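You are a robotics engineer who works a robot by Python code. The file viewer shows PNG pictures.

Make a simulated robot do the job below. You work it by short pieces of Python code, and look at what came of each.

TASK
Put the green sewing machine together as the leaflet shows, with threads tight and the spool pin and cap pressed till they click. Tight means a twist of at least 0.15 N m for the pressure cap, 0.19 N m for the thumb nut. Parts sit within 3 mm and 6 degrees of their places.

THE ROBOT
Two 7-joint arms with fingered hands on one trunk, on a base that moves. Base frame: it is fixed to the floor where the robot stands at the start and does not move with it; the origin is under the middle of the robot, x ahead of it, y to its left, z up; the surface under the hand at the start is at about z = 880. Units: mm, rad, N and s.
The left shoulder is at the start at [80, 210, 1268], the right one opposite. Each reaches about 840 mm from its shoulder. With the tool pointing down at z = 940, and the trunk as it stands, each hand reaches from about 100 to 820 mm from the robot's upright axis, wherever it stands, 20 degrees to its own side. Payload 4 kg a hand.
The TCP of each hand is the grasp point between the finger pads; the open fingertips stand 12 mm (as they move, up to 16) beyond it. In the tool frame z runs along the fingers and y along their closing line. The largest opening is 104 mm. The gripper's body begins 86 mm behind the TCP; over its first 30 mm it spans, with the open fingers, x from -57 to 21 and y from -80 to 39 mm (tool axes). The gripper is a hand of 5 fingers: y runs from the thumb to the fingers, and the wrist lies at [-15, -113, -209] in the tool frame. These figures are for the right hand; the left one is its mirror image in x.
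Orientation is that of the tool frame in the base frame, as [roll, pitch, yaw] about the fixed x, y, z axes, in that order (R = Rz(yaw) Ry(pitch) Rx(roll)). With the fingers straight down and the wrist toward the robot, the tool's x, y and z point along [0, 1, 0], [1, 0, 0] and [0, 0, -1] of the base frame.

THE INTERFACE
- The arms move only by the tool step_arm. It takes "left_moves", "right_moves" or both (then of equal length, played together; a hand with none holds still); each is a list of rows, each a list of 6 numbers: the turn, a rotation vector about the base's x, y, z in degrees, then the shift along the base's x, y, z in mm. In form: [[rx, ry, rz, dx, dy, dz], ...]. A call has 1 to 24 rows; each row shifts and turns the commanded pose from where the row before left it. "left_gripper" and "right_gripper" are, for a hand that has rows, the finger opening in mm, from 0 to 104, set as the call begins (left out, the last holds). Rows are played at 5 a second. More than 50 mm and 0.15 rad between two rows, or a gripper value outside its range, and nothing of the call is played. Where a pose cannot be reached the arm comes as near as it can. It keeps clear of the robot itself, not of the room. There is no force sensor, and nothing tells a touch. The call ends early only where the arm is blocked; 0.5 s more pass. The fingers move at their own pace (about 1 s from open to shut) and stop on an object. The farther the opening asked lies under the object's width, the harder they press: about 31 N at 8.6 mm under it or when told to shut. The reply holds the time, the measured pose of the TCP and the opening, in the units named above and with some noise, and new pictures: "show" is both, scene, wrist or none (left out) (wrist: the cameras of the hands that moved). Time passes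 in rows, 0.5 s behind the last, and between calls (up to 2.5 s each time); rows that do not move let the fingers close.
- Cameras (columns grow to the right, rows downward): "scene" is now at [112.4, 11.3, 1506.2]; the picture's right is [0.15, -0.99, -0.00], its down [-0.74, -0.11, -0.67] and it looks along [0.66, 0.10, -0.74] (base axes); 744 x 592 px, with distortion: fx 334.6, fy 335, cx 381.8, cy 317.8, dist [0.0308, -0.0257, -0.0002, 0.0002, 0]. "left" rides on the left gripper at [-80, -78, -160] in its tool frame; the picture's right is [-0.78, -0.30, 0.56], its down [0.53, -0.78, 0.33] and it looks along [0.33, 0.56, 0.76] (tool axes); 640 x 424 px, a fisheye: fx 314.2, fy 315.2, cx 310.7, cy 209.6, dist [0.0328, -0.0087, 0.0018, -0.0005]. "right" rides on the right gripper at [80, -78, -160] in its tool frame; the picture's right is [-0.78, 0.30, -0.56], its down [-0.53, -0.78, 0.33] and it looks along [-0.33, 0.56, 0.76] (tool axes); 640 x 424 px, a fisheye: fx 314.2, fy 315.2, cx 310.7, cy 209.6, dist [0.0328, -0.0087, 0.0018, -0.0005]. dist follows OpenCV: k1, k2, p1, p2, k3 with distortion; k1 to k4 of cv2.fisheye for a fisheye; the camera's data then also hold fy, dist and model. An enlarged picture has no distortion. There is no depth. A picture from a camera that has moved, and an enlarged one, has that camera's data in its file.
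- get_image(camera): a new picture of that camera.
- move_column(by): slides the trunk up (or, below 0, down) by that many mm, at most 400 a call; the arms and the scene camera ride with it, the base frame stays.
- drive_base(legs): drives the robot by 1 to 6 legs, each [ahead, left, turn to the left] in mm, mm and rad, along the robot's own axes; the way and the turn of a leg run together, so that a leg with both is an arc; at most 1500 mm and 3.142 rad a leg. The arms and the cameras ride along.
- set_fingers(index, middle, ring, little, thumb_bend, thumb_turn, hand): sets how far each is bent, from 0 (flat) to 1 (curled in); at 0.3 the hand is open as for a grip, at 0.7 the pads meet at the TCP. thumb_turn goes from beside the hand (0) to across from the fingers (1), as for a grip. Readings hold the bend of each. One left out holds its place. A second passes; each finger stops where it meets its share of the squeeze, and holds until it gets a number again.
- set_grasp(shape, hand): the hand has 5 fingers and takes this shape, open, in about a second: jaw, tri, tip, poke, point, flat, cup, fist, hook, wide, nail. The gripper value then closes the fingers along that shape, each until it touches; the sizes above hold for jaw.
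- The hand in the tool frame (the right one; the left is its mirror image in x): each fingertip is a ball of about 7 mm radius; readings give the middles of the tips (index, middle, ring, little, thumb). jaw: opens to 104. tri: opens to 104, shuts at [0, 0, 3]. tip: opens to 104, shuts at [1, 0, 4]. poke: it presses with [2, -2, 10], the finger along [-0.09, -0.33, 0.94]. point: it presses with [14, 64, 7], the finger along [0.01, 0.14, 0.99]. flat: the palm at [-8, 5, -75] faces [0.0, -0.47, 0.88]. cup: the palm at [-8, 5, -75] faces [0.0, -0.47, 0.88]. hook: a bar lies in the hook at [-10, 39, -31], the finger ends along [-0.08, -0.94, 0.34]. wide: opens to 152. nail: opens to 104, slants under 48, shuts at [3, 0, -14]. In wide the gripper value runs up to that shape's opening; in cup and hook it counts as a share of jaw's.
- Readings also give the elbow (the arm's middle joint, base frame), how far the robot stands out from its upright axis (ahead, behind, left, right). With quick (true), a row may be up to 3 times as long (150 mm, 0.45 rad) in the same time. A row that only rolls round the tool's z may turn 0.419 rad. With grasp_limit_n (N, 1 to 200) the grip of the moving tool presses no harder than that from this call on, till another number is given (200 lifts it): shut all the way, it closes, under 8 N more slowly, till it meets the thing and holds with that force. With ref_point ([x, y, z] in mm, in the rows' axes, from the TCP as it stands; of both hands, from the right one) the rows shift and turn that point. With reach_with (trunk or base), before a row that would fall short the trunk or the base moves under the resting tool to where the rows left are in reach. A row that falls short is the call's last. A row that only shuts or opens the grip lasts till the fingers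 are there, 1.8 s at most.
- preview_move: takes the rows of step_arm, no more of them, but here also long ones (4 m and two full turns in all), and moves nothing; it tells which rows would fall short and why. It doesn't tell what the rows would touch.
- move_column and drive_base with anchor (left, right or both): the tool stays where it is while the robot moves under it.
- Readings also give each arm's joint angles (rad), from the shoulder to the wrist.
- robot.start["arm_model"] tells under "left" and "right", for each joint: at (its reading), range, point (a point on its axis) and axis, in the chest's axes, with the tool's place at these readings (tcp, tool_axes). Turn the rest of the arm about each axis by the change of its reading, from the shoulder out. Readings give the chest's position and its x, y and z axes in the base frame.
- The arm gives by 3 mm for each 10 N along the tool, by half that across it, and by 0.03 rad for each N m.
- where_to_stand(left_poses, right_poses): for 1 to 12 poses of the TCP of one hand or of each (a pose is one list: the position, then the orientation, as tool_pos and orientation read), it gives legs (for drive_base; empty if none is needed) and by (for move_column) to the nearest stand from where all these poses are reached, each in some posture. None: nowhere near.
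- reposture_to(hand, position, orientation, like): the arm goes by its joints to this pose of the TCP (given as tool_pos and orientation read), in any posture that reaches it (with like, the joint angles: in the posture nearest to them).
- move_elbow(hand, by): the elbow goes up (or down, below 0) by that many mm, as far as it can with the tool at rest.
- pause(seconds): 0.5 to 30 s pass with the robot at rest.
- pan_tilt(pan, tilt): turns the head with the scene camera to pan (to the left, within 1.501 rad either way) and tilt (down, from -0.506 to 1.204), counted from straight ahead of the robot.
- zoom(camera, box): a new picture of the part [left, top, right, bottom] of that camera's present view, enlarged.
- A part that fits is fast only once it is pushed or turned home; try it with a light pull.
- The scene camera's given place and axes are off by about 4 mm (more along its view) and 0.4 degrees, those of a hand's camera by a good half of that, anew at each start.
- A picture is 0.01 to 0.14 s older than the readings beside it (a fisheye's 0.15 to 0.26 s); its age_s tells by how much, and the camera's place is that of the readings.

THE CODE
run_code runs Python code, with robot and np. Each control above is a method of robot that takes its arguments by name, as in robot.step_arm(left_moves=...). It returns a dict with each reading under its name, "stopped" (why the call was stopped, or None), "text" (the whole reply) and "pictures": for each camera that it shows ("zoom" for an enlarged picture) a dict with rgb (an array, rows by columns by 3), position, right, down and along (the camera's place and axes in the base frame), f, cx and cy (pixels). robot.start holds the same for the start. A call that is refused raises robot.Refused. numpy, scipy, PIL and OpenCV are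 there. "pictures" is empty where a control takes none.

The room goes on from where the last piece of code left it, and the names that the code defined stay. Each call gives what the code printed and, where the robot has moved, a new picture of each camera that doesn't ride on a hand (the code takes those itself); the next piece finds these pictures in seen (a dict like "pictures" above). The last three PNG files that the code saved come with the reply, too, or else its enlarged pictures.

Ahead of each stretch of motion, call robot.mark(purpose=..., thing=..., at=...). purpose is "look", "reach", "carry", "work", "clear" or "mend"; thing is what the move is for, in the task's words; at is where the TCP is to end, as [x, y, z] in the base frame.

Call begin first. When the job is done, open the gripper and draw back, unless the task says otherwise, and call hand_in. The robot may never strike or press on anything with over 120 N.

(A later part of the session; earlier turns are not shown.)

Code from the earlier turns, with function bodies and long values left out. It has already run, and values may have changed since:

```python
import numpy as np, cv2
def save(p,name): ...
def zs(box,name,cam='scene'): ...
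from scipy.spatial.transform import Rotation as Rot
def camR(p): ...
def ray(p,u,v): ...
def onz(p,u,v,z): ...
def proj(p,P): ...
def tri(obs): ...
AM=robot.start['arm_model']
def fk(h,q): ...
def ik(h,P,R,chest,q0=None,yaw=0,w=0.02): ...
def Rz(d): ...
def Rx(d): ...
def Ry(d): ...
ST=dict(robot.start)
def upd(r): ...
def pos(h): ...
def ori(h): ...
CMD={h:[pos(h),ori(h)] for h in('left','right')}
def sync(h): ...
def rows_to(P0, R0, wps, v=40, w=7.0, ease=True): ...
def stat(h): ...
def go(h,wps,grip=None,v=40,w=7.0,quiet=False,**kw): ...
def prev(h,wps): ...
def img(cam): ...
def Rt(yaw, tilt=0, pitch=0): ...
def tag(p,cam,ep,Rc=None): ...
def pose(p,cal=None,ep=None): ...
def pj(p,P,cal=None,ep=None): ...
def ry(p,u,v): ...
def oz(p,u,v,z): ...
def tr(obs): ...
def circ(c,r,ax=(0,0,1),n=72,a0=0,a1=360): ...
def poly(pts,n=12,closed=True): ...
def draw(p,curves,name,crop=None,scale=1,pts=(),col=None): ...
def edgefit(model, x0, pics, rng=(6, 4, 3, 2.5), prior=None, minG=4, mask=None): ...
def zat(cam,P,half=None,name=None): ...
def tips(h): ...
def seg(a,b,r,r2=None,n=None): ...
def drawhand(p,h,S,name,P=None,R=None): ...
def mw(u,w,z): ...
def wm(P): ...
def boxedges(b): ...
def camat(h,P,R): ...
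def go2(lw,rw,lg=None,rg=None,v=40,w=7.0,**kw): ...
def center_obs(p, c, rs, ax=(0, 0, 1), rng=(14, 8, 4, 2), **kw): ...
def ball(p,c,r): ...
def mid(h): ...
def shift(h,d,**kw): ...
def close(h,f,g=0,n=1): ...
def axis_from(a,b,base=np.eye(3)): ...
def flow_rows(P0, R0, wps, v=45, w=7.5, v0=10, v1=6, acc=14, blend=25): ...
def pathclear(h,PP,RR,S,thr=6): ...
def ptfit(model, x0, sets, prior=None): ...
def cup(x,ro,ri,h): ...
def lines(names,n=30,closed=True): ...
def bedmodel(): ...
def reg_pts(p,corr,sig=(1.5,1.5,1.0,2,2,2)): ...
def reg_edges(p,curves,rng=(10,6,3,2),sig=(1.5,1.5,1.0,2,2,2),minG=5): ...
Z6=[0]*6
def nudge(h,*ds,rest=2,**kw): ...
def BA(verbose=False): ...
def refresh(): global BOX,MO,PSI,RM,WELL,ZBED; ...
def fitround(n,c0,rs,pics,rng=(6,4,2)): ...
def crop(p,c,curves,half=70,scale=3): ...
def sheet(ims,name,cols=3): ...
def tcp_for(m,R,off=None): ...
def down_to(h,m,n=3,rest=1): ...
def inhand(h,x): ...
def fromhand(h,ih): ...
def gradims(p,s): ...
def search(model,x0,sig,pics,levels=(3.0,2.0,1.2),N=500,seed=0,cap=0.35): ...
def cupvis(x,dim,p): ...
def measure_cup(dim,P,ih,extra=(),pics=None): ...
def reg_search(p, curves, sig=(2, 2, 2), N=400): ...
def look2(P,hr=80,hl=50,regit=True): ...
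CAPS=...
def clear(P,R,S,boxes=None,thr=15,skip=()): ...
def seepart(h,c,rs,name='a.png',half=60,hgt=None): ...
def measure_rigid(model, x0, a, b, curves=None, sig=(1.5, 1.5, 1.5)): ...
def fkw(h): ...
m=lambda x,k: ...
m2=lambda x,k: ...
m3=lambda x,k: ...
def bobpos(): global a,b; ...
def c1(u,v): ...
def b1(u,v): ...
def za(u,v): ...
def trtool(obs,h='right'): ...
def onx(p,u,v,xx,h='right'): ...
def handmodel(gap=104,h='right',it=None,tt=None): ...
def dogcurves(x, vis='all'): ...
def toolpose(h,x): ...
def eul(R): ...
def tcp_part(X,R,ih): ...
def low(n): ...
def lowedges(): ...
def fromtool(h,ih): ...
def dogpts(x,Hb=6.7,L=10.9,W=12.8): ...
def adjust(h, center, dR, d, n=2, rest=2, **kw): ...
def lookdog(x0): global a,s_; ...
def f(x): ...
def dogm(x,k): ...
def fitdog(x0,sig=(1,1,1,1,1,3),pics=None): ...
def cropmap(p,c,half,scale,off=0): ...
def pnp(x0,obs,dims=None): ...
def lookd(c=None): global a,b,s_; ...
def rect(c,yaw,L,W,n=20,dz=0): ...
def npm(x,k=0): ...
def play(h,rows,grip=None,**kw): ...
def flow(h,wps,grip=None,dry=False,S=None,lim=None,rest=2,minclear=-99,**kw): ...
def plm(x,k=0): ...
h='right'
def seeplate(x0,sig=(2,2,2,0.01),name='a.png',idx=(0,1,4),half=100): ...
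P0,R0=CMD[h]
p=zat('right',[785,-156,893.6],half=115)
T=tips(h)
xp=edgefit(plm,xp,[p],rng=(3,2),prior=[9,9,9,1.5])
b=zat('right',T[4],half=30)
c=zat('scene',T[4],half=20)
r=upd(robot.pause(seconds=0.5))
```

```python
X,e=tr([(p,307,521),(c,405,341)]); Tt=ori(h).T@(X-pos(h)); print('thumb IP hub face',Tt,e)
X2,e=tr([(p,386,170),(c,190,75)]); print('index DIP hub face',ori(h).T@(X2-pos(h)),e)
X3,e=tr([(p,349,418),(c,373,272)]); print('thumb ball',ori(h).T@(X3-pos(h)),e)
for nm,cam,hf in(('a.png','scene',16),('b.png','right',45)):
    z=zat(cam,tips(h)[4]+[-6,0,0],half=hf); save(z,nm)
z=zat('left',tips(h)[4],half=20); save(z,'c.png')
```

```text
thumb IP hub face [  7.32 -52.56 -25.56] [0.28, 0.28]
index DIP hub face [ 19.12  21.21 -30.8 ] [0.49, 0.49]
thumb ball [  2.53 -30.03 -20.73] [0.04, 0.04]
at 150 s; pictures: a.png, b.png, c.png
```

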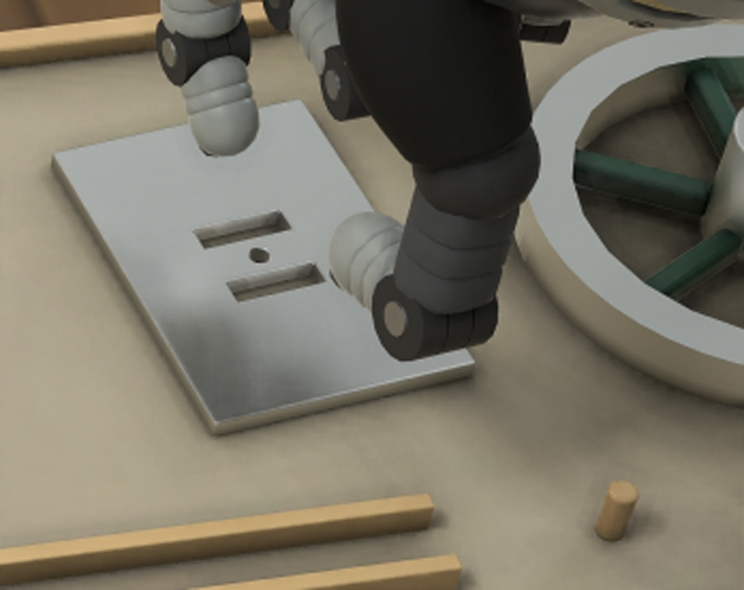

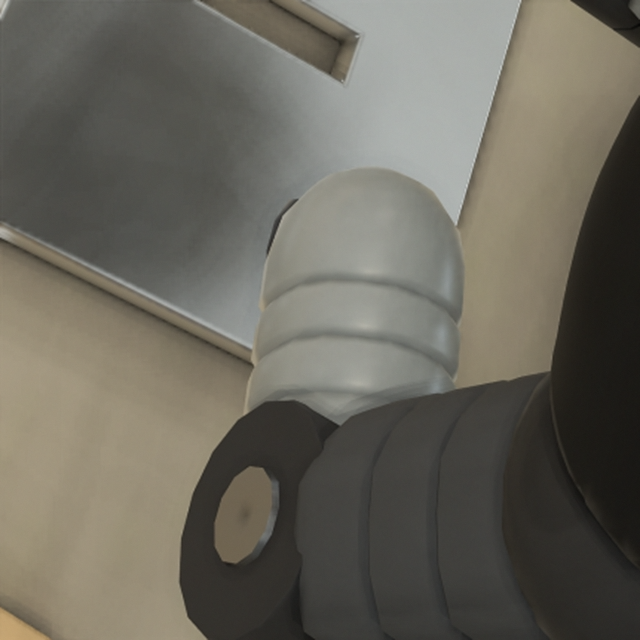

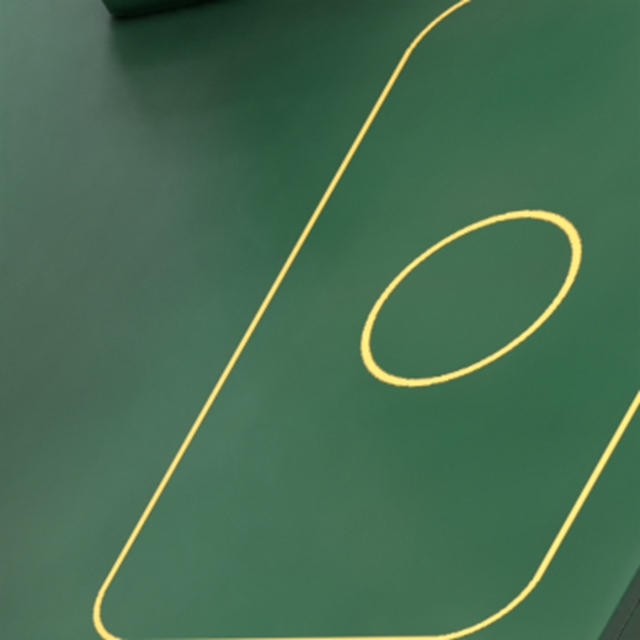

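```python
Rn=Rt(2,0,-7)
PLc=np.array([783.3,-157.4,893.6]); PLy=95.2; el=Rz(PLy-90)@np.array([1.,0,0])
tb=np.array([1.3,-27.4,-15.3])
Pt=PLc-el*(40.75+11); Pt[2]=898.5+16
P1=Pt-Rn@tb; print(P1)
flow(h,[(P1,Rn)],v=20,v0=8,v1=6,lim=200,rest=0)
print(ST['right_fingertips'],ST['right_bend'])
r=upd(robot.set_fingers(index=0.2,hand=h)); print(ST['right_fingertips'],ST['right_bend'],ST['right_finger_gap']); print(tips(h)[[0,4]])
```

```text
[ 760.85 -162.38  902.65]
rows 3 near {} | every row is in reach
right t 150.8 pos [ 760.3 -161.5  902.4] dev [-0.55  0.88 -0.25] rot dev [-0.01  0.26 -0.04] gap 55.1
elbow [322.3, -218.6, 1064.7] [0.838, 0.859, -1.065, 1.143, 0.682, -0.869, 0.063]
[[6.3, 39.9, 2.5], [-8.8, -3.5, -47.2], [-24.9, -6.5, -55.4], [-35.8, -7.0, -60.7], [1.3, -27.4, -15.3]] [0.45, 0.93, 0.95, 0.96, 0.43, 1.0]
[[7.2, 70.9, -3.0], [-8.8, -3.5, -47.2], [-24.9, -6.5, -55.4], [-35.8, -7.0, -60.7], [1.3, -27.4, -15.3]] [0.22, 0.93, 0.95, 0.96, 0.44, 1.0] 84.0
[[ 829.86 -151.9   913.86]
 [ 731.09 -161.48  914.74]]
at 152 s; pictures: scene
```

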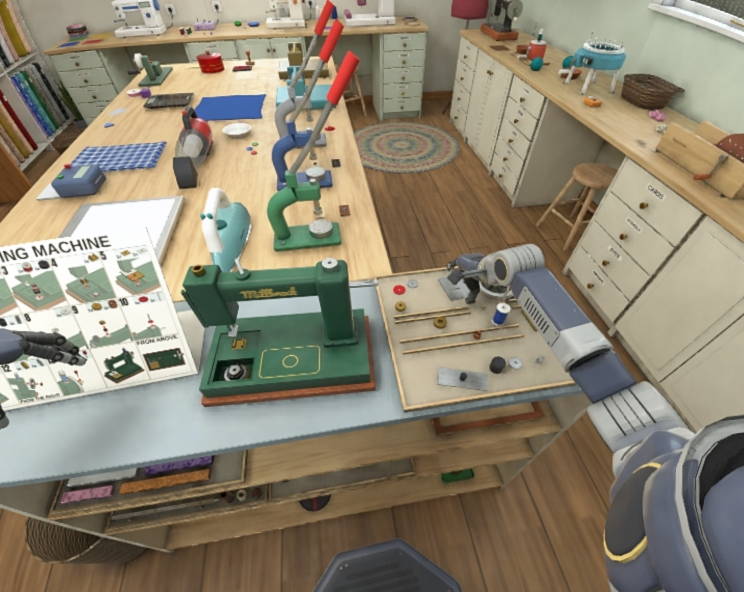

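```python
robot.mark(purpose='reach',thing='needle plate',at=[766,-176,888])
Rn=Rt(2,0,-8.4); es=np.array([-el[1],el[0],0])
Pt=PLc-el*(40.75+10.5)-es*13.5; Pt[2]=897.3
P1=Pt-Rn@tb
go(h,[(P1+[0,0,9],Rn,9),(P1+[0,0,3],Rn,6),(P1,Rn,3),(P1+el*4.5,Rn,2.5),(None,None),(None,None)],grasp_limit_n=8)
print(ST['right_fingertips'],tips(h)[[0,4]])
p=zat('right',PLc-[10,0,0],half=115); T=tips(h)
xp=search(plm,[783.5,-157.4,95.2,893.6],[3,3,3,0.01],[p],N=400)
xp=edgefit(plm,xp,[p],rng=(3,2),prior=[9,9,9,1.5])
draw(p,plm(xp)+[ball(p,T[i],7) for i in (0,4)],'a.png',pts=T[[0,4]])
b=zat('right',T[4],half=40); save(b,'b.png')
c=zat('scene',T[4],half=20); save(c,'c.png')
print((T[[0,4]]-[xp[0],xp[1],xp[3]])@Rz(xp[2]))
```

```text
right t 153.8 pos [ 767.5 -175.9  886.7] dev [ 0.17 -0.54  0.53] rot dev [-0.17 -0.06 -0.1 ] gap 85.8
[[6.7, 73.3, -3.6], [-8.8, -3.5, -47.2], [-24.9, -6.5, -55.4], [-35.8, -7.0, -60.7], [1.3, -27.4, -15.3]] [[ 839.21 -166.77  901.02]
 [ 738.12 -175.54  897.8 ]]
search [ 784.11 -156.88   95.87  893.58] 115.2
fit [ 783.66 -156.67   95.63  894.12] med res 0.26 n 142
[[-15.51 -54.29   6.9 ]
 [-14.32  47.17   3.68]]
at 154 s; pictures: scene, a.png, b.png, c.png
```

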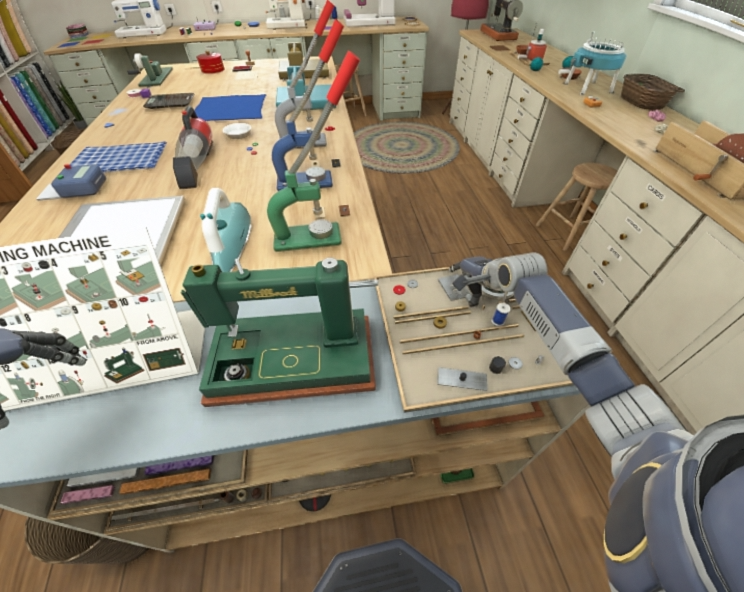

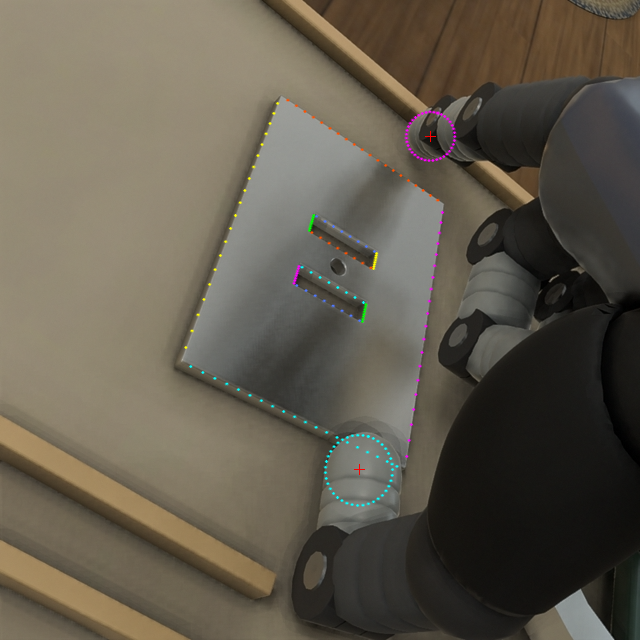

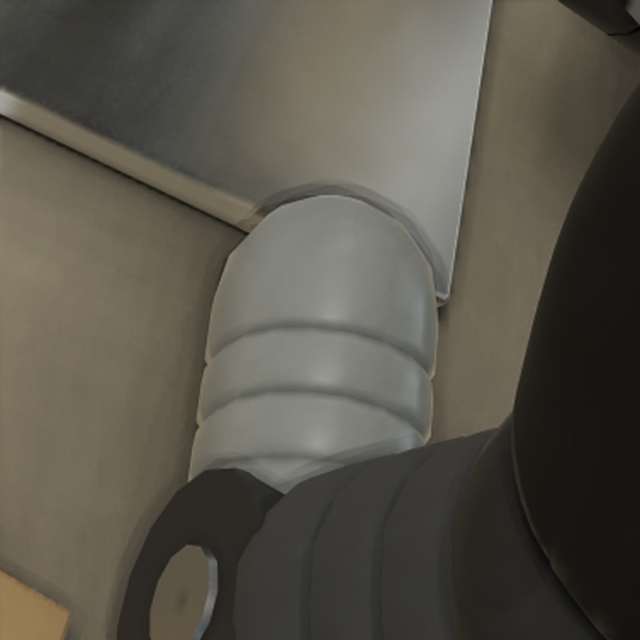

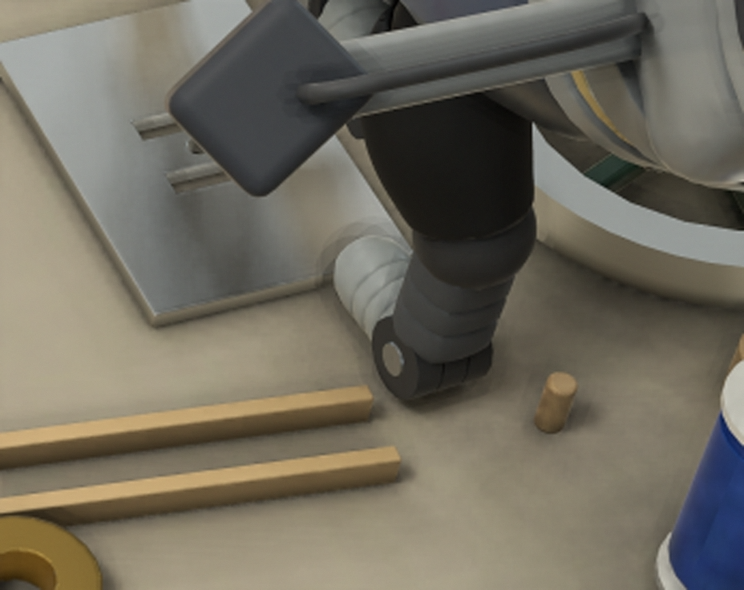

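```python
nudge(h,(0,0,-1.5),rest=0)
print(ST['right_fingertips'][0],ST['right_fingertips'][4])
r=upd(robot.set_fingers(index=0.33,hand=h)); stat(h); print(ST['right_fingertips'][0],ST['right_fingertips'][4],ST['right_bend'])
def lookp(x0,sig=(2,2,2,0.01),half=115):
    p=zat('right',[x0[0]-10,x0[1],x0[3]],half=half); T=tips(h)
    xp=search(plm,x0,sig,[p],N=300)
    xp=edgefit(plm,xp,[p],rng=(3,2),prior=[9,9,9,1.5])
    draw(p,plm(xp)+[ball(p,T[i],7) for i in (0,4)],'a.png',pts=T[[0,4]])
    c=zat('scene',T[4]+[10,10,0],half=22); save(c,'c.png')
    print((T[[0,4]]-[xp[0],xp[1],xp[3]])@Rz(xp[2])); return xp,p,c
xp,p,c=lookp([783.5,-157,95.5,893.8])
```

```text
right t 154.4 pos [ 767.5 -175.8  884.7] dev [ 0.17 -0.44  0.03] rot dev [-0.17 -0.   -0.1 ] gap 85.8
[6.7, 73.3, -3.6] [1.3, -27.4, -15.3]
right t 155.7 pos [ 767.8 -175.7  884.8] dev [ 0.47 -0.34  0.13] rot dev [-0.17 -0.06 -0.1 ] gap 78.8
[7.0, 65.3, 0.2] [1.3, -27.4, -15.3] [0.26, 0.93, 0.95, 0.96, 0.44, 1.0]
search [ 782.67 -156.64   96.11  893.82] 116.8
fit [ 782.66 -156.63   95.69  893.91] med res 0.27 n 139
[[-14.77 -48.27   0.27]
 [-14.24  45.88   1.99]]
at 156 s; pictures: scene, a.png, c.png
```

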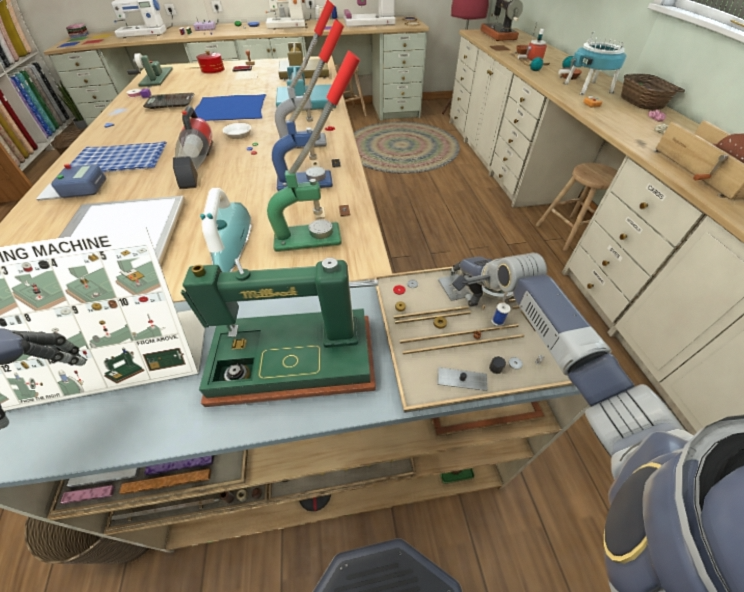

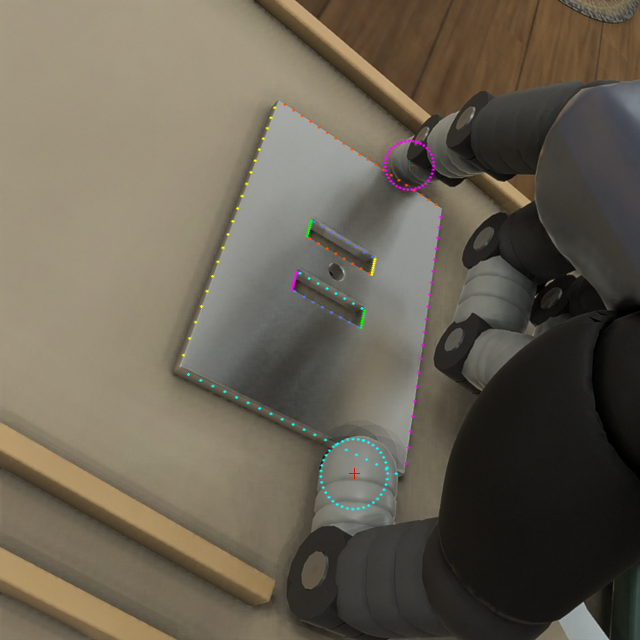

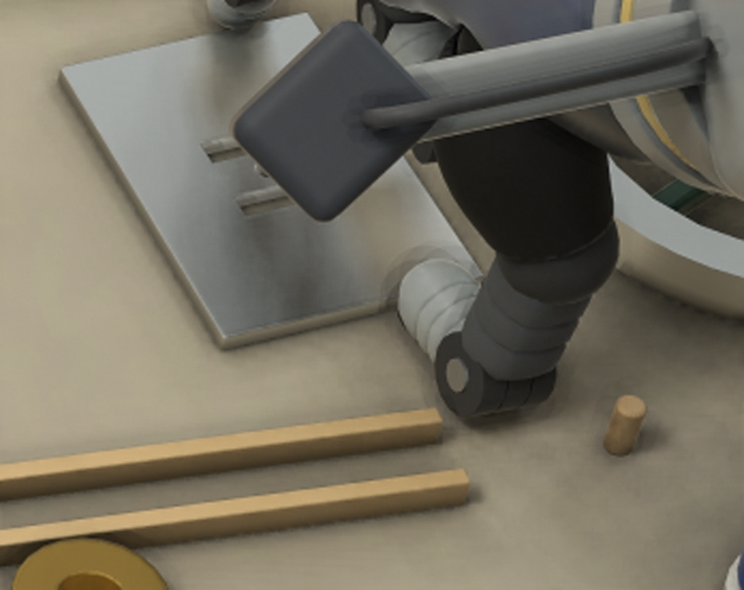

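```python
nudge(h,(0,0,-1.5),rest=2)
print(ST['right_fingertips'][0],ST['right_fingertips'][4],ST['right_bend'])
xp,p,c=lookp([782.6,-156.6,95.7,893.8])
```

```text
right t 156.4 pos [ 767.  -175.8  884.2] dev [-0.33 -0.44  1.03] rot dev [-0.17 -0.06 -0.1 ] gap 78.8
[7.0, 65.3, 0.2] [1.3, -26.7, -16.3] [0.26, 0.93, 0.95, 0.96, 0.44, 1.0]
search [ 782.02 -156.52   95.43  893.79] 117.2
fit [ 782.44 -156.9    95.46  893.34] med res 0.26 n 140
[[-14.35 -47.77   0.24]
 [-14.23  45.83   3.05]]
at 156 s; pictures: scene, a.png, c.png
```

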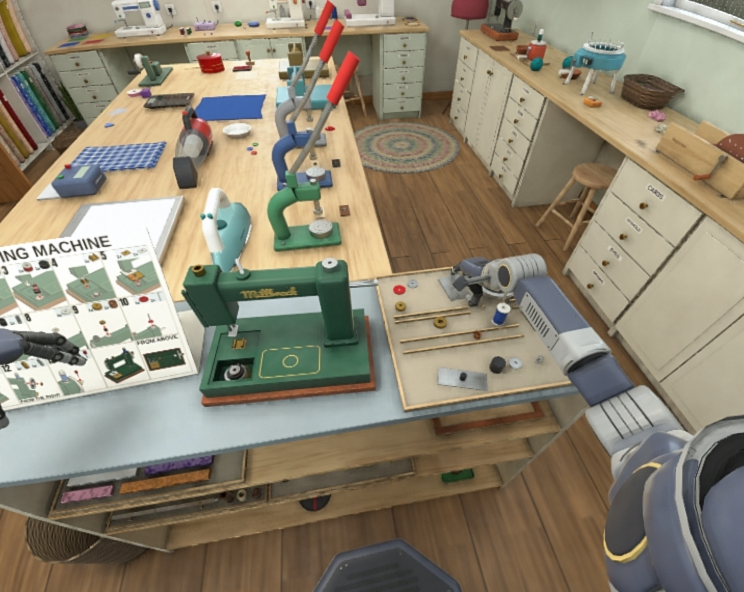

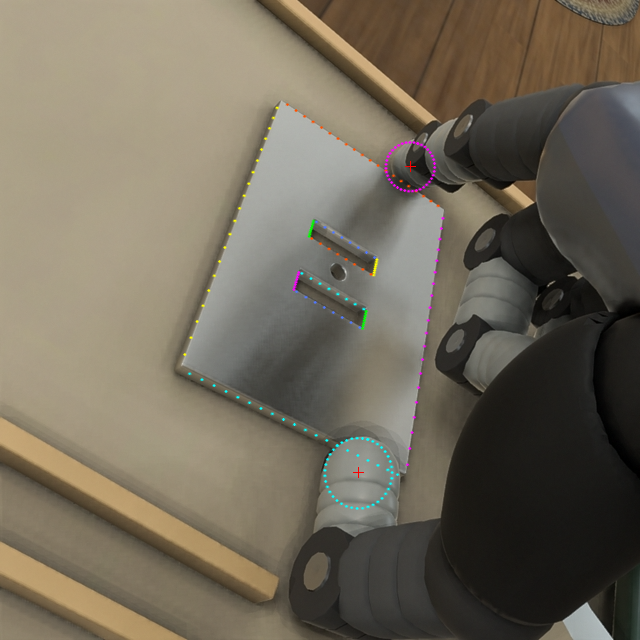

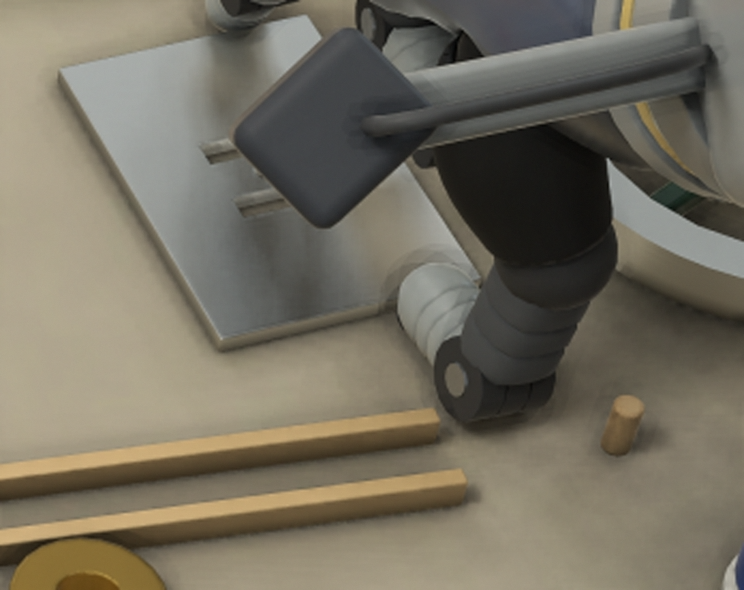

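```python
robot.mark(purpose='carry',thing='needle plate',at=[690,-158,895])
play(h,[Z6],grasp_limit_n=14)
r=upd(robot.set_fingers(index=0.33,hand=h)); stat(h); print(ST['right_fingertips'][0],ST['right_fingertips'][4],ST['right_bend'])
T=tips(h); ax=Rz(5.5)@np.array([0,1.,0]); dR=Rot.from_rotvec(np.radians(7.5)*ax).as_matrix()
print('thumb goes to',T[0]+dR@(T[4]-T[0]))
adjust(h,T[0],dR,[0,0,0.3],n=2,rest=1)
print(ST['right_fingertips'][0],ST['right_fingertips'][4],tips(h)[[0,4]])
a=zat('right',[775,-160,897],half=115); save(a,'a.png'); c=zat('scene',[755,-160,897],half=25); save(c,'c.png')
```

```text
right t 157.6 pos [ 767.4 -175.9  884.5] dev [ 0.07 -0.54  1.33] rot dev [-0.05 -0.34  0.07] gap 78.6
[7.0, 65.3, 0.2] [1.2, -27.2, -14.8] [0.25, 0.93, 0.95, 0.96, 0.44, 1.0]
thumb goes to [ 739.14 -175.66  907.24]
right t 158.6 pos [ 766.2 -175.4  892.8] dev [-0.42  0.03  0.78] rot dev [-0.12  0.07 -0.07] gap 77.3
[7.1, 63.2, 0.7] [1.2, -27.2, -14.8] [[ 829.12 -166.14  892.95]
 [ 738.76 -174.99  907.19]]
at 159 s; pictures: scene, a.png, c.png
```

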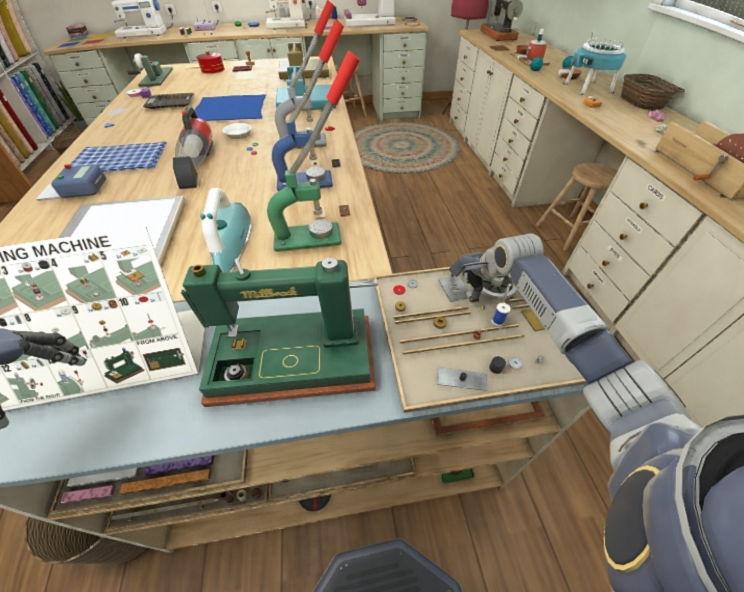

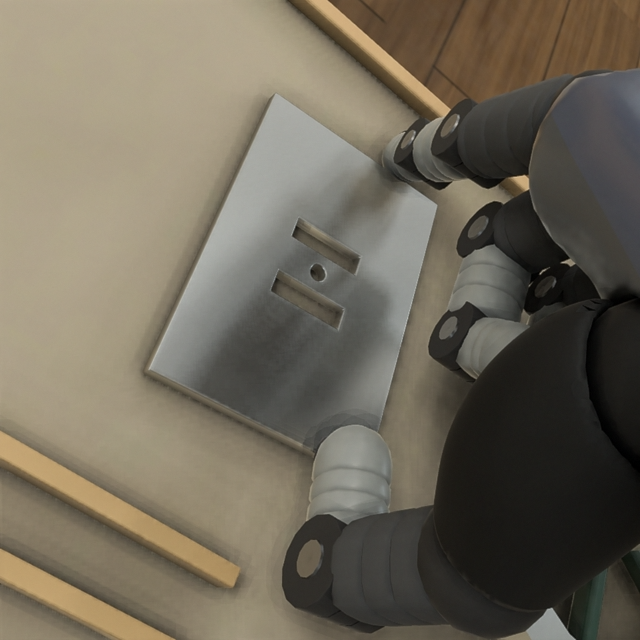

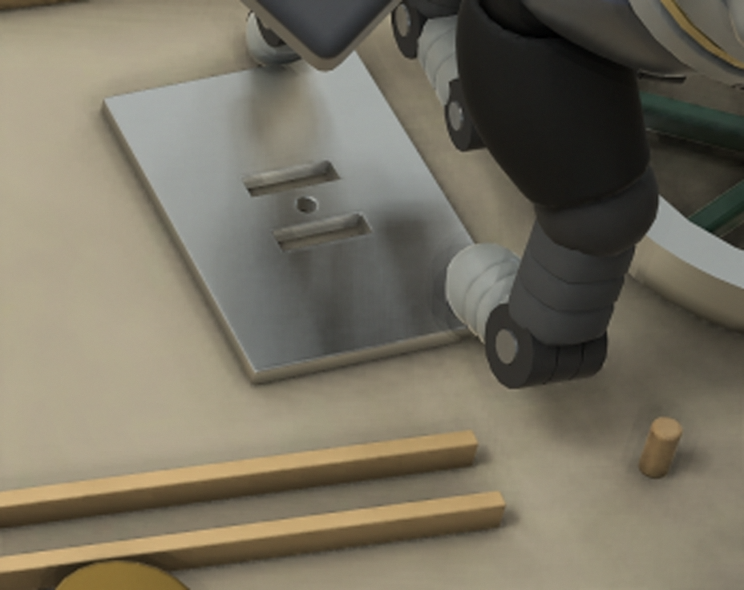

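```python
robot.mark(purpose='mend',thing='needle plate',at=[767,-176,884])
xp=search(plm,[782,-156.6,95.5,893.6],[3,3,3,0.01],[a],N=300); xp=edgefit(plm,xp,[a],rng=(3,2),prior=[9,9,9,1.0])
PLc=np.array([xp[0],xp[1],893.6]); el=Rz(xp[2]-90)@np.array([1.,0,0]); es=np.array([-el[1],el[0],0])
nudge(h,(0,0,2),rest=0,grasp_limit_n=200)
upd(robot.set_fingers(index=0.2,hand=h))
Rn=Rt(2,0,-9.2)
Pt=PLc-el*(40.75+10)-es*14; Pt[2]=894.0
P1=Pt-Rn@tb
go(h,[(P1+[0,0,6],Rn,5),(P1,Rn,3),(P1+el*4,Rn,4),(None,None)])
print(ST['right_fingertips'][0],ST['right_fingertips'][4],tips(h)[[0,4]])
r=upd(robot.set_fingers(index=0.33,hand=h)); stat(h); print(ST['right_fingertips'][0],ST['right_fingertips'][4],ST['right_bend'],tips(h)[[0,4]])
xp,p,c=lookp([xp[0],xp[1],xp[2],893.8])
```

```text
search [ 782.23 -156.49   94.31  893.6 ] 115.1
fit [ 781.68 -156.15   94.17  894.61] med res 0.24 n 140
right t 159.3 pos [ 766.8 -175.5  894.4] dev [ 0.18 -0.07  0.38] rot dev [-0.12  0.19 -0.07] gap 76.5
right t 161.7 pos [ 764.  -173.1  884.6] dev [-1.59  0.68  1.32] rot dev [0.17 0.12 0.02] gap 86.1
[8.4, 73.4, -3.5] [1.2, -27.2, -14.8] [[ 835.59 -162.22  899.67]
 [ 734.78 -172.96  894.92]]
right t 162.5 pos [ 766.9 -172.8  886.2] dev [1.31 0.98 2.92] rot dev [-0.04 -0.4   0.02] gap 76.8
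[7.0, 62.3, 1.0] [1.0, -27.1, -15.3] [0.28, 0.93, 0.95, 0.96, 0.43, 1.0] [[ 828.21 -163.63  895.6 ]
 [ 737.61 -172.82  896.76]]
search [ 781.67 -155.46   95.59  893.8 ] 113.0
fit [ 781.06 -155.36   95.12  894.11] med res 0.25 n 136
[[-12.44 -46.22   1.49]
 [-13.52  44.84   2.65]]
at 163 s; pictures: scene, a.png, c.png
```

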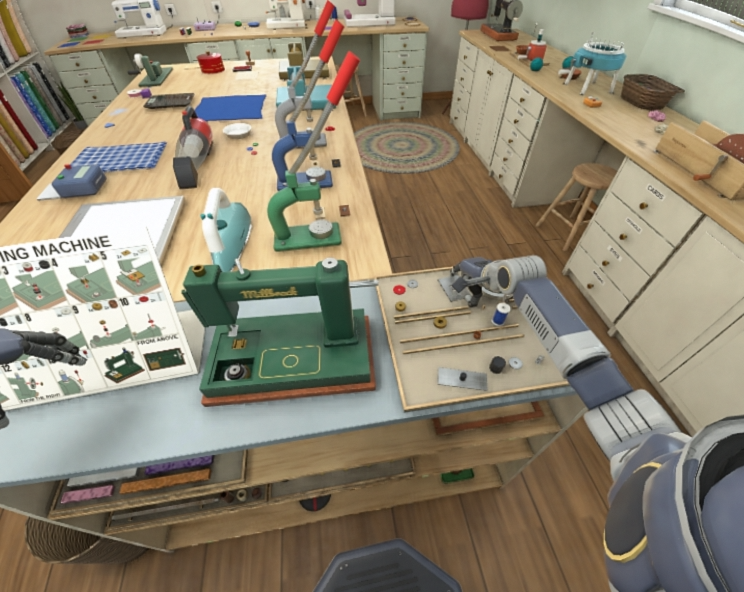

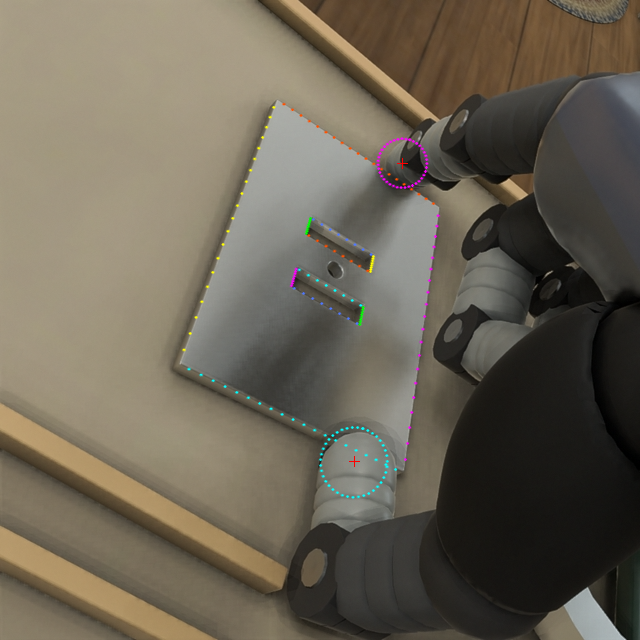

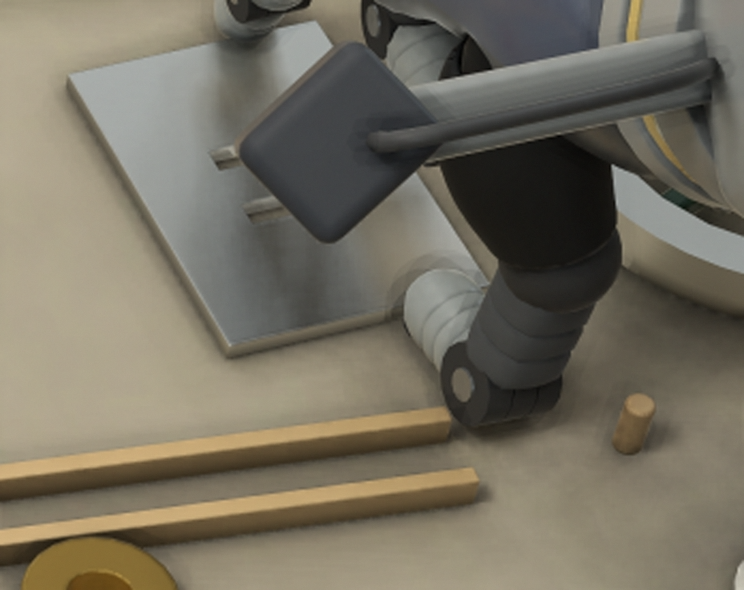

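```python
robot.mark(purpose='carry',thing='needle plate',at=[690,-158,895])
def pl6(x,k=0):
    R=Rz(x[3])@Ry(x[5])@Rx(x[4]); return [c@R.T+x[:3] for c in plm([0,0,0,0])]
def plt_(x,k=0):  # far bottom edge on the floor, x=[cx,cy,yaw,alpha]
    return pl6(np.array([x[0],x[1],893.7+40.75*np.sin(np.radians(x[3])),x[2],x[3],0]))
T=tips(h); ax=Rz(5.3)@np.array([0,1.,0]); dR=Rot.from_rotvec(np.radians(7.5)*ax).as_matrix()
adjust(h,T[0],dR,[0,0,0.8],n=2,rest=0)
print(ST['right_fingertips'][0],ST['right_fingertips'][4],tips(h)[[0,4]])
a=zat('right',[775,-160,897],half=115); c=zat('scene',[755,-160,897],half=25); save(c,'c.png')
xt=search(plt_,[xp[0],xp[1],xp[2],4],[2,2,2,4],[a],N=400); draw(a,plt_(xt),'a.png')
if xt[3]>5:
    d=np.array([704.6-xt[0],-141-xt[1],0])
    nudge(h,d*0.15,d*0.3,d*0.25,rest=1)
    b=zat('scene',[720,-150,897],half=30); save(b,'b.png')
```

```text
right t 163.5 pos [ 765.  -174.3  893.1] dev [ 0.11 -0.45  0.86] rot dev [-0.02 -0.33 -0.07] gap 77.2
[7.0, 62.3, 1.0] [2.0, -29.6, -13.4] [[ 827.02 -165.16  894.26]
 [ 734.89 -173.23  905.42]]
search [ 779.4  -155.62   95.47    6.31] 116.3
right t 164.5 pos [ 713.5 -163.9  894.4] dev [ 0.97 -0.29  2.16] rot dev [ 0.04 -0.27 -0.18] gap 76.7
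at 165 s; pictures: scene, c.png, a.png, b.png
```

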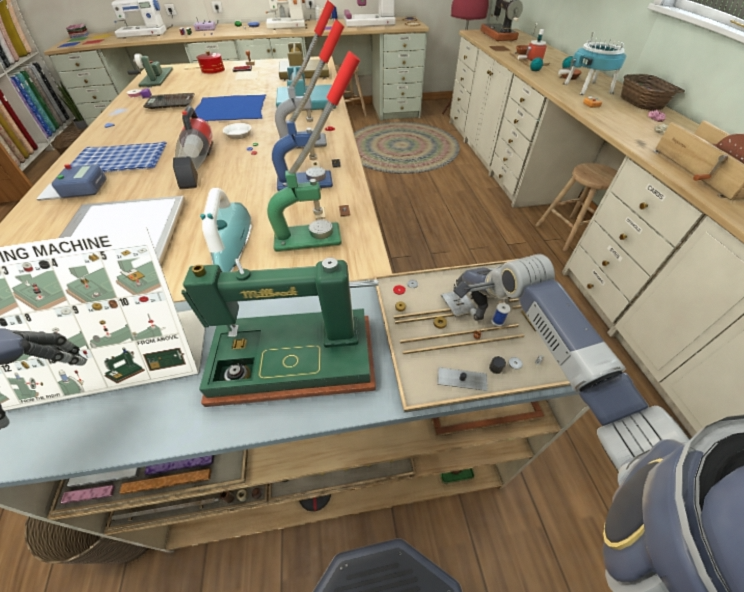

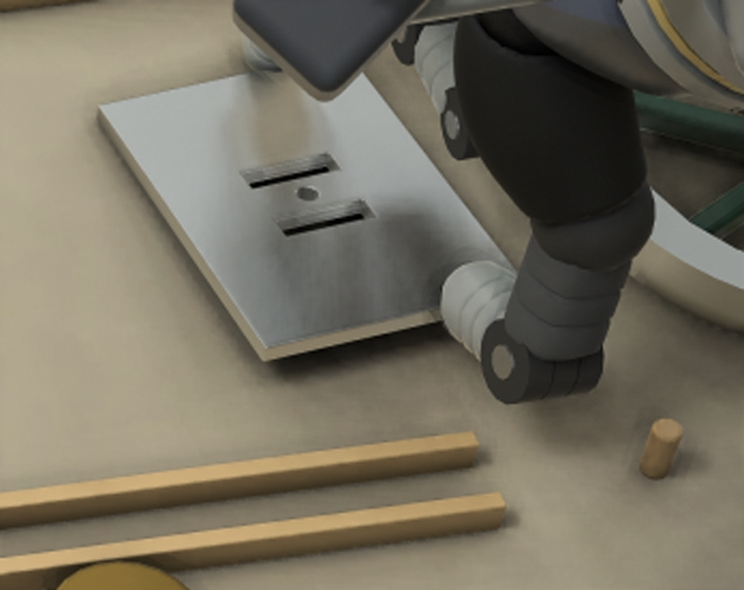

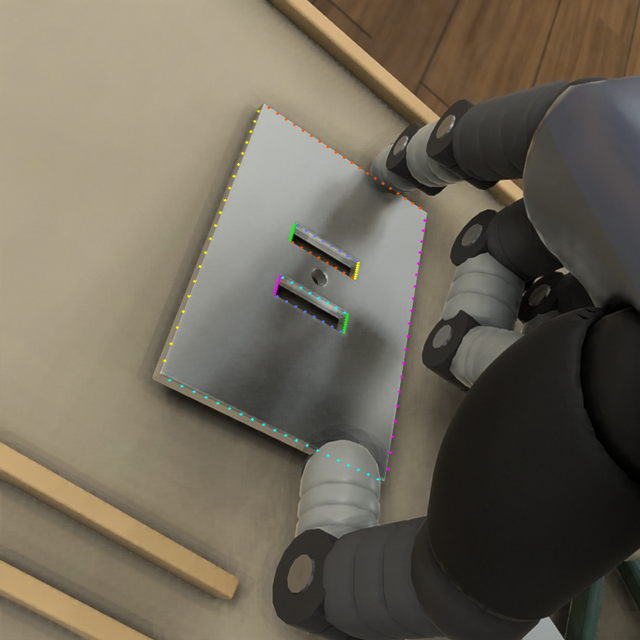

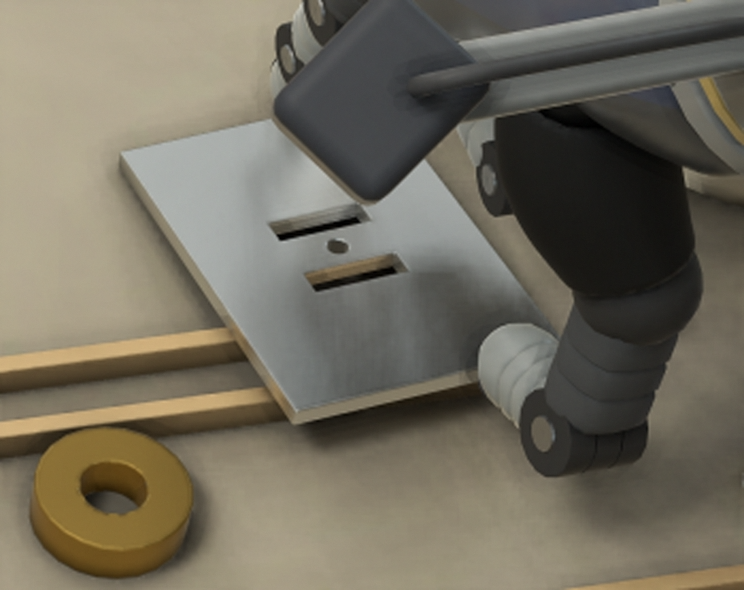

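```python
a=zat('right',[725,-146,897],half=115)
x6=search(pl6,[727,-145.5,898.5,95.4,6.3,0],[2,2,1,2,1.5,1.5],[a],N=400); x6=edgefit(pl6,x6,[a],rng=(3,2),prior=[9,9,2,9,9,9]); T=tips(h)
draw(a,pl6(x6)+[ball(a,T[i],7) for i in (0,4)],'a.png')
R6=Rz(x6[3])@Ry(x6[5])@Rx(x6[4]); print((T[[0,4]]-x6[:3])@R6)
CH=np.array(ST['chest position']); q0=np.array(ST['right_joint angles']); rg=np.array(AM[h]['range']); print(rg.T)
S=handmodel(84,h)
for yaw in (5,15,25,35,50):
    for tl in (-25,-35,-45,-55):
        R=Rt(yaw,tl); P=tcp_for([704.6,-140,897.5],R); q,e=ik(h,P,R,CH,q0)
        print(yaw,tl,round(e,1),np.round(q,2),'marg',round(np.minimum(q-rg[:,0],rg[:,1]-q).min(),2),clear(P,R,S,thr=5))
```

```text
search [ 728.64 -145.73  899.61   94.85    7.17    0.47] 118.1
fit [ 728.56 -145.9   899.64   94.99    7.07    0.44] med res 0.2 n 141
[[-12.86 -45.48   0.23]
 [-14.38  46.53   2.52]]
[[-1.87 -1.15 -2.57  0.03 -2.86 -2.01 -3.  ]
 [ 1.87  2.16  2.57  2.57  2.86  2.01  3.  ]]
5 -25 0.0 [ 0.82  0.76 -1.23  1.42  0.14 -1.18  0.25] marg 0.83 {}
5 -35 0.0 [ 0.76  0.77 -1.31  1.4  -0.04 -1.24  0.32] marg 0.77 {}
5 -45 0.0 [ 0.69  0.74 -1.34  1.36 -0.23 -1.29  0.35] marg 0.71 {}
5 -55 0.0 [ 0.62  0.71 -1.36  1.29 -0.4  -1.34  0.37] marg 0.66 {}
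15 -25 0.0 [ 0.9   0.75 -1.25  1.45  0.25 -1.07  0.03] marg 0.93 {}
15 -35 0.0 [ 0.87  0.72 -1.33  1.46  0.02 -1.1   0.11] marg 0.91 {}
15 -45 0.0 [ 0.84  0.7  -1.4   1.45 -0.2  -1.13  0.19] marg 0.87 {}
15 -55 0.0 [ 0.79  0.66 -1.43  1.41 -0.42 -1.17  0.23] marg 0.84 {}
25 -25 0.0 [ 0.98  0.77 -1.29  1.45  0.42 -0.98 -0.2 ] marg 0.89 {}
25 -35 0.0 [ 0.97  0.7  -1.34  1.5   0.15 -0.97 -0.13] marg 0.89 {}
25 -45 0.0 [ 0.96  0.61 -1.37  1.51 -0.13 -0.96 -0.08] marg 0.91 {}
25 -55 0.0 [ 0.96  0.59 -1.48  1.49 -0.4  -0.96  0.05] marg 0.91 {}
35 -25 0.0 [ 1.03  0.79 -1.31  1.44  0.63 -0.91 -0.46] marg 0.83 {}
35 -35 0.0 [ 1.05  0.68 -1.33  1.51  0.34 -0.87 -0.43] marg 0.82 {}
35 -45 0.0 [ 1.08  0.58 -1.37  1.54  0.05 -0.81 -0.39] marg 0.79 {}
35 -55 0.0 [ 1.09  0.44 -1.37  1.54 -0.27 -0.72 -0.37] marg 0.77 {}
50 -25 0.0 [ 1.08  0.88 -1.35  1.37  1.   -0.86 -0.88] marg 0.79 {}
50 -35 0.0 [ 1.15  0.79 -1.42  1.47  0.76 -0.75 -0.84] marg 0.72 {}
50 -45 0.0 [ 1.22  0.66 -1.45  1.53  0.5  -0.65 -0.84] marg 0.65 {}
50 -55 0.0 [ 1.3   0.51 -1.48  1.55  0.26 -0.52 -0.89] marg 0.57 {'fpknob': (4.2, [82, -82, -168]), 'd1': (3.5, [3, 49, -13])}
at 165 s; pictures: a.png
```

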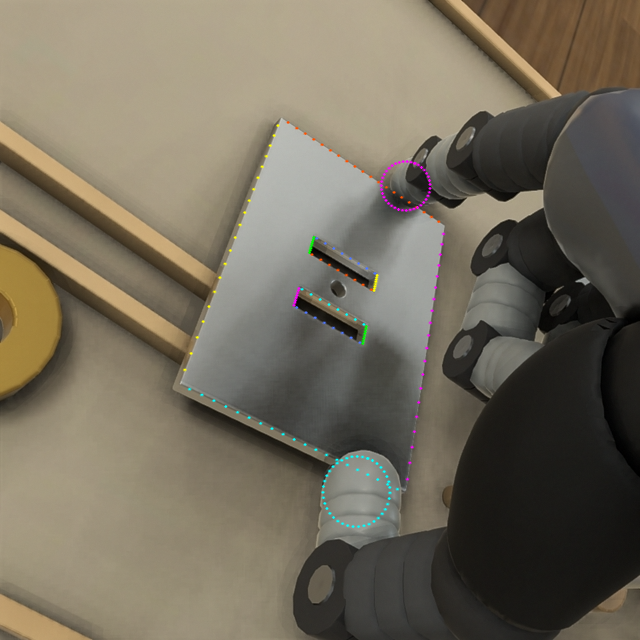

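```python
robot.mark(purpose='carry',thing='needle plate',at=[690,-157,892])
ax=Rz(5.0)@np.array([0,1.,0]); dR=Rot.from_rotvec(np.radians(-7.0)*ax).as_matrix()
adjust(h,x6[:3],dR,[704.6-x6[0],-139-x6[1],1.2],n=3,rest=1)
a=zat('right',[700,-142,899],half=115)
x6=search(pl6,[705,-139.5,899.5,95,0,0],[2,2,1,2,2,2],[a],N=400); x6=edgefit(pl6,x6,[a],rng=(3,2),prior=[9,9,2,9,9,9]); T=tips(h)
draw(a,pl6(x6)+[ball(a,T[i],7) for i in (0,4)],'a.png')
R6=Rz(x6[3])@Ry(x6[5])@Rx(x6[4]); print((T[[0,4]]-x6[:3])@R6)
b=zat('scene',[700,-145,897],half=30); draw(b,pl6(x6),'b.png')
print(oz(a,*pj(a,[711,-164,895.5])[0],895.5))
```

```text
right t 165.8 pos [ 689.5 -156.4  893.9] dev [0.16 0.24 2.44] rot dev [ 0.01 -0.15 -0.27] gap 68.7
search [ 711.79 -140.46  901.36   92.53    2.98    2.19] 73.7
fit [ 709.91 -139.97  903.08   90.61    7.02   -1.4 ] med res 0.29 n 100
[[ -9.07 -33.7   -0.57]
 [-16.13  49.36  -4.07]]
[ 711.  -164.   895.5]
at 166 s; pictures: scene, a.png, b.png
```

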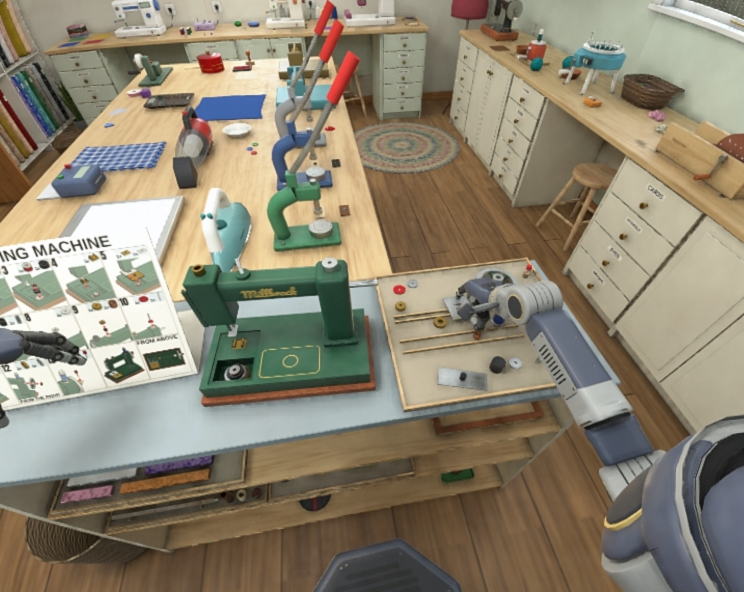

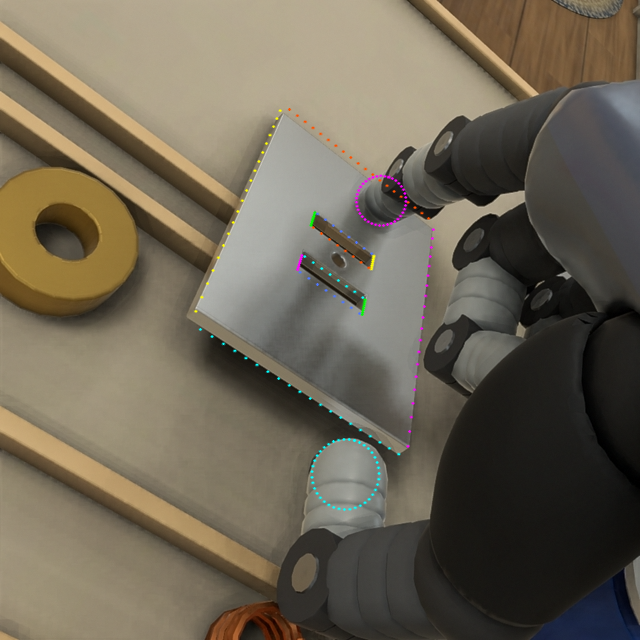

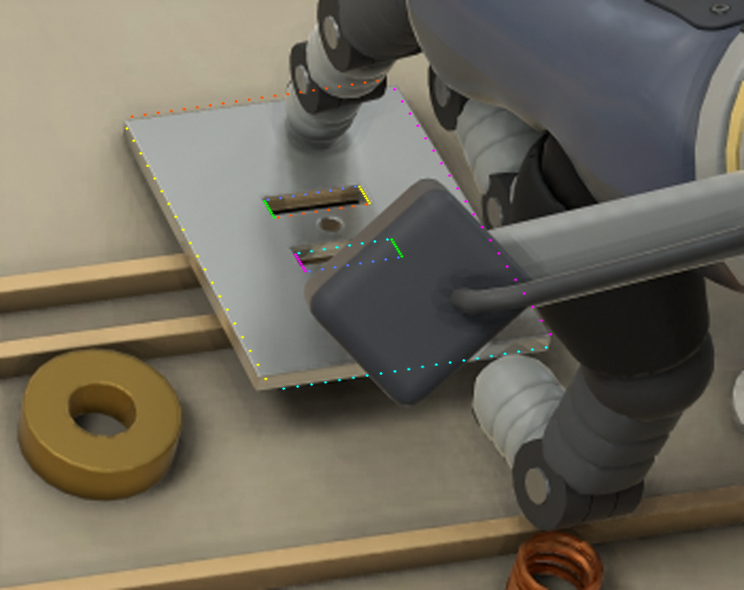

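```python
a=zat('right',[700,-142,899],half=115); b=zat('scene',[680,-145,897],half=36)
x6=search(pl6,[713,-141,900,90,9,0],[3,2,1,3,3,3],[a,b],N=600); x6=edgefit(pl6,x6,[a,b],rng=(3,2),prior=[9,9,2,9,9,9]); T=tips(h)
sp=[circ([625.3,-153.2,901.8],8.5),circ([625.3,-153.2,889.6],8.5)]
dv=[np.linspace([*CAPS[k][0],895.5],[*CAPS[k][1],895.5],60) for k in('d1','d2','d3')]
draw(a,pl6(x6)+[ball(a,T[i],7) for i in (0,4)]+sp+dv,'a.png'); draw(b,pl6(x6)+sp+dv+[ball(b,T[i],7) for i in (0,4)],'b.png')
R6=Rz(x6[3])@Ry(x6[5])@Rx(x6[4]); print((T[[0,4]]-x6[:3])@R6,T[[0,4]],ST['right_fingertips'],ST['clock'])
```

```text
search [ 713.1  -141.12  900.3    88.81   10.17    0.68] 213.4
fit [ 713.33 -141.27  900.1    88.65   10.13    0.63] med res 0.42 n 260
[[ -6.57 -30.09   3.34]
 [-16.68  52.32  -4.89]] [[ 743.37 -148.57  898.17]
 [ 660.59 -156.66  904.68]] [[6.2, 54.1, 4.1], [-8.8, -3.5, -47.2], [-24.9, -6.5, -55.4], [-35.8, -7.0, -60.7], [0.6, -26.9, -15.1]] 165.8
at 166 s; pictures: a.png, b.png
```

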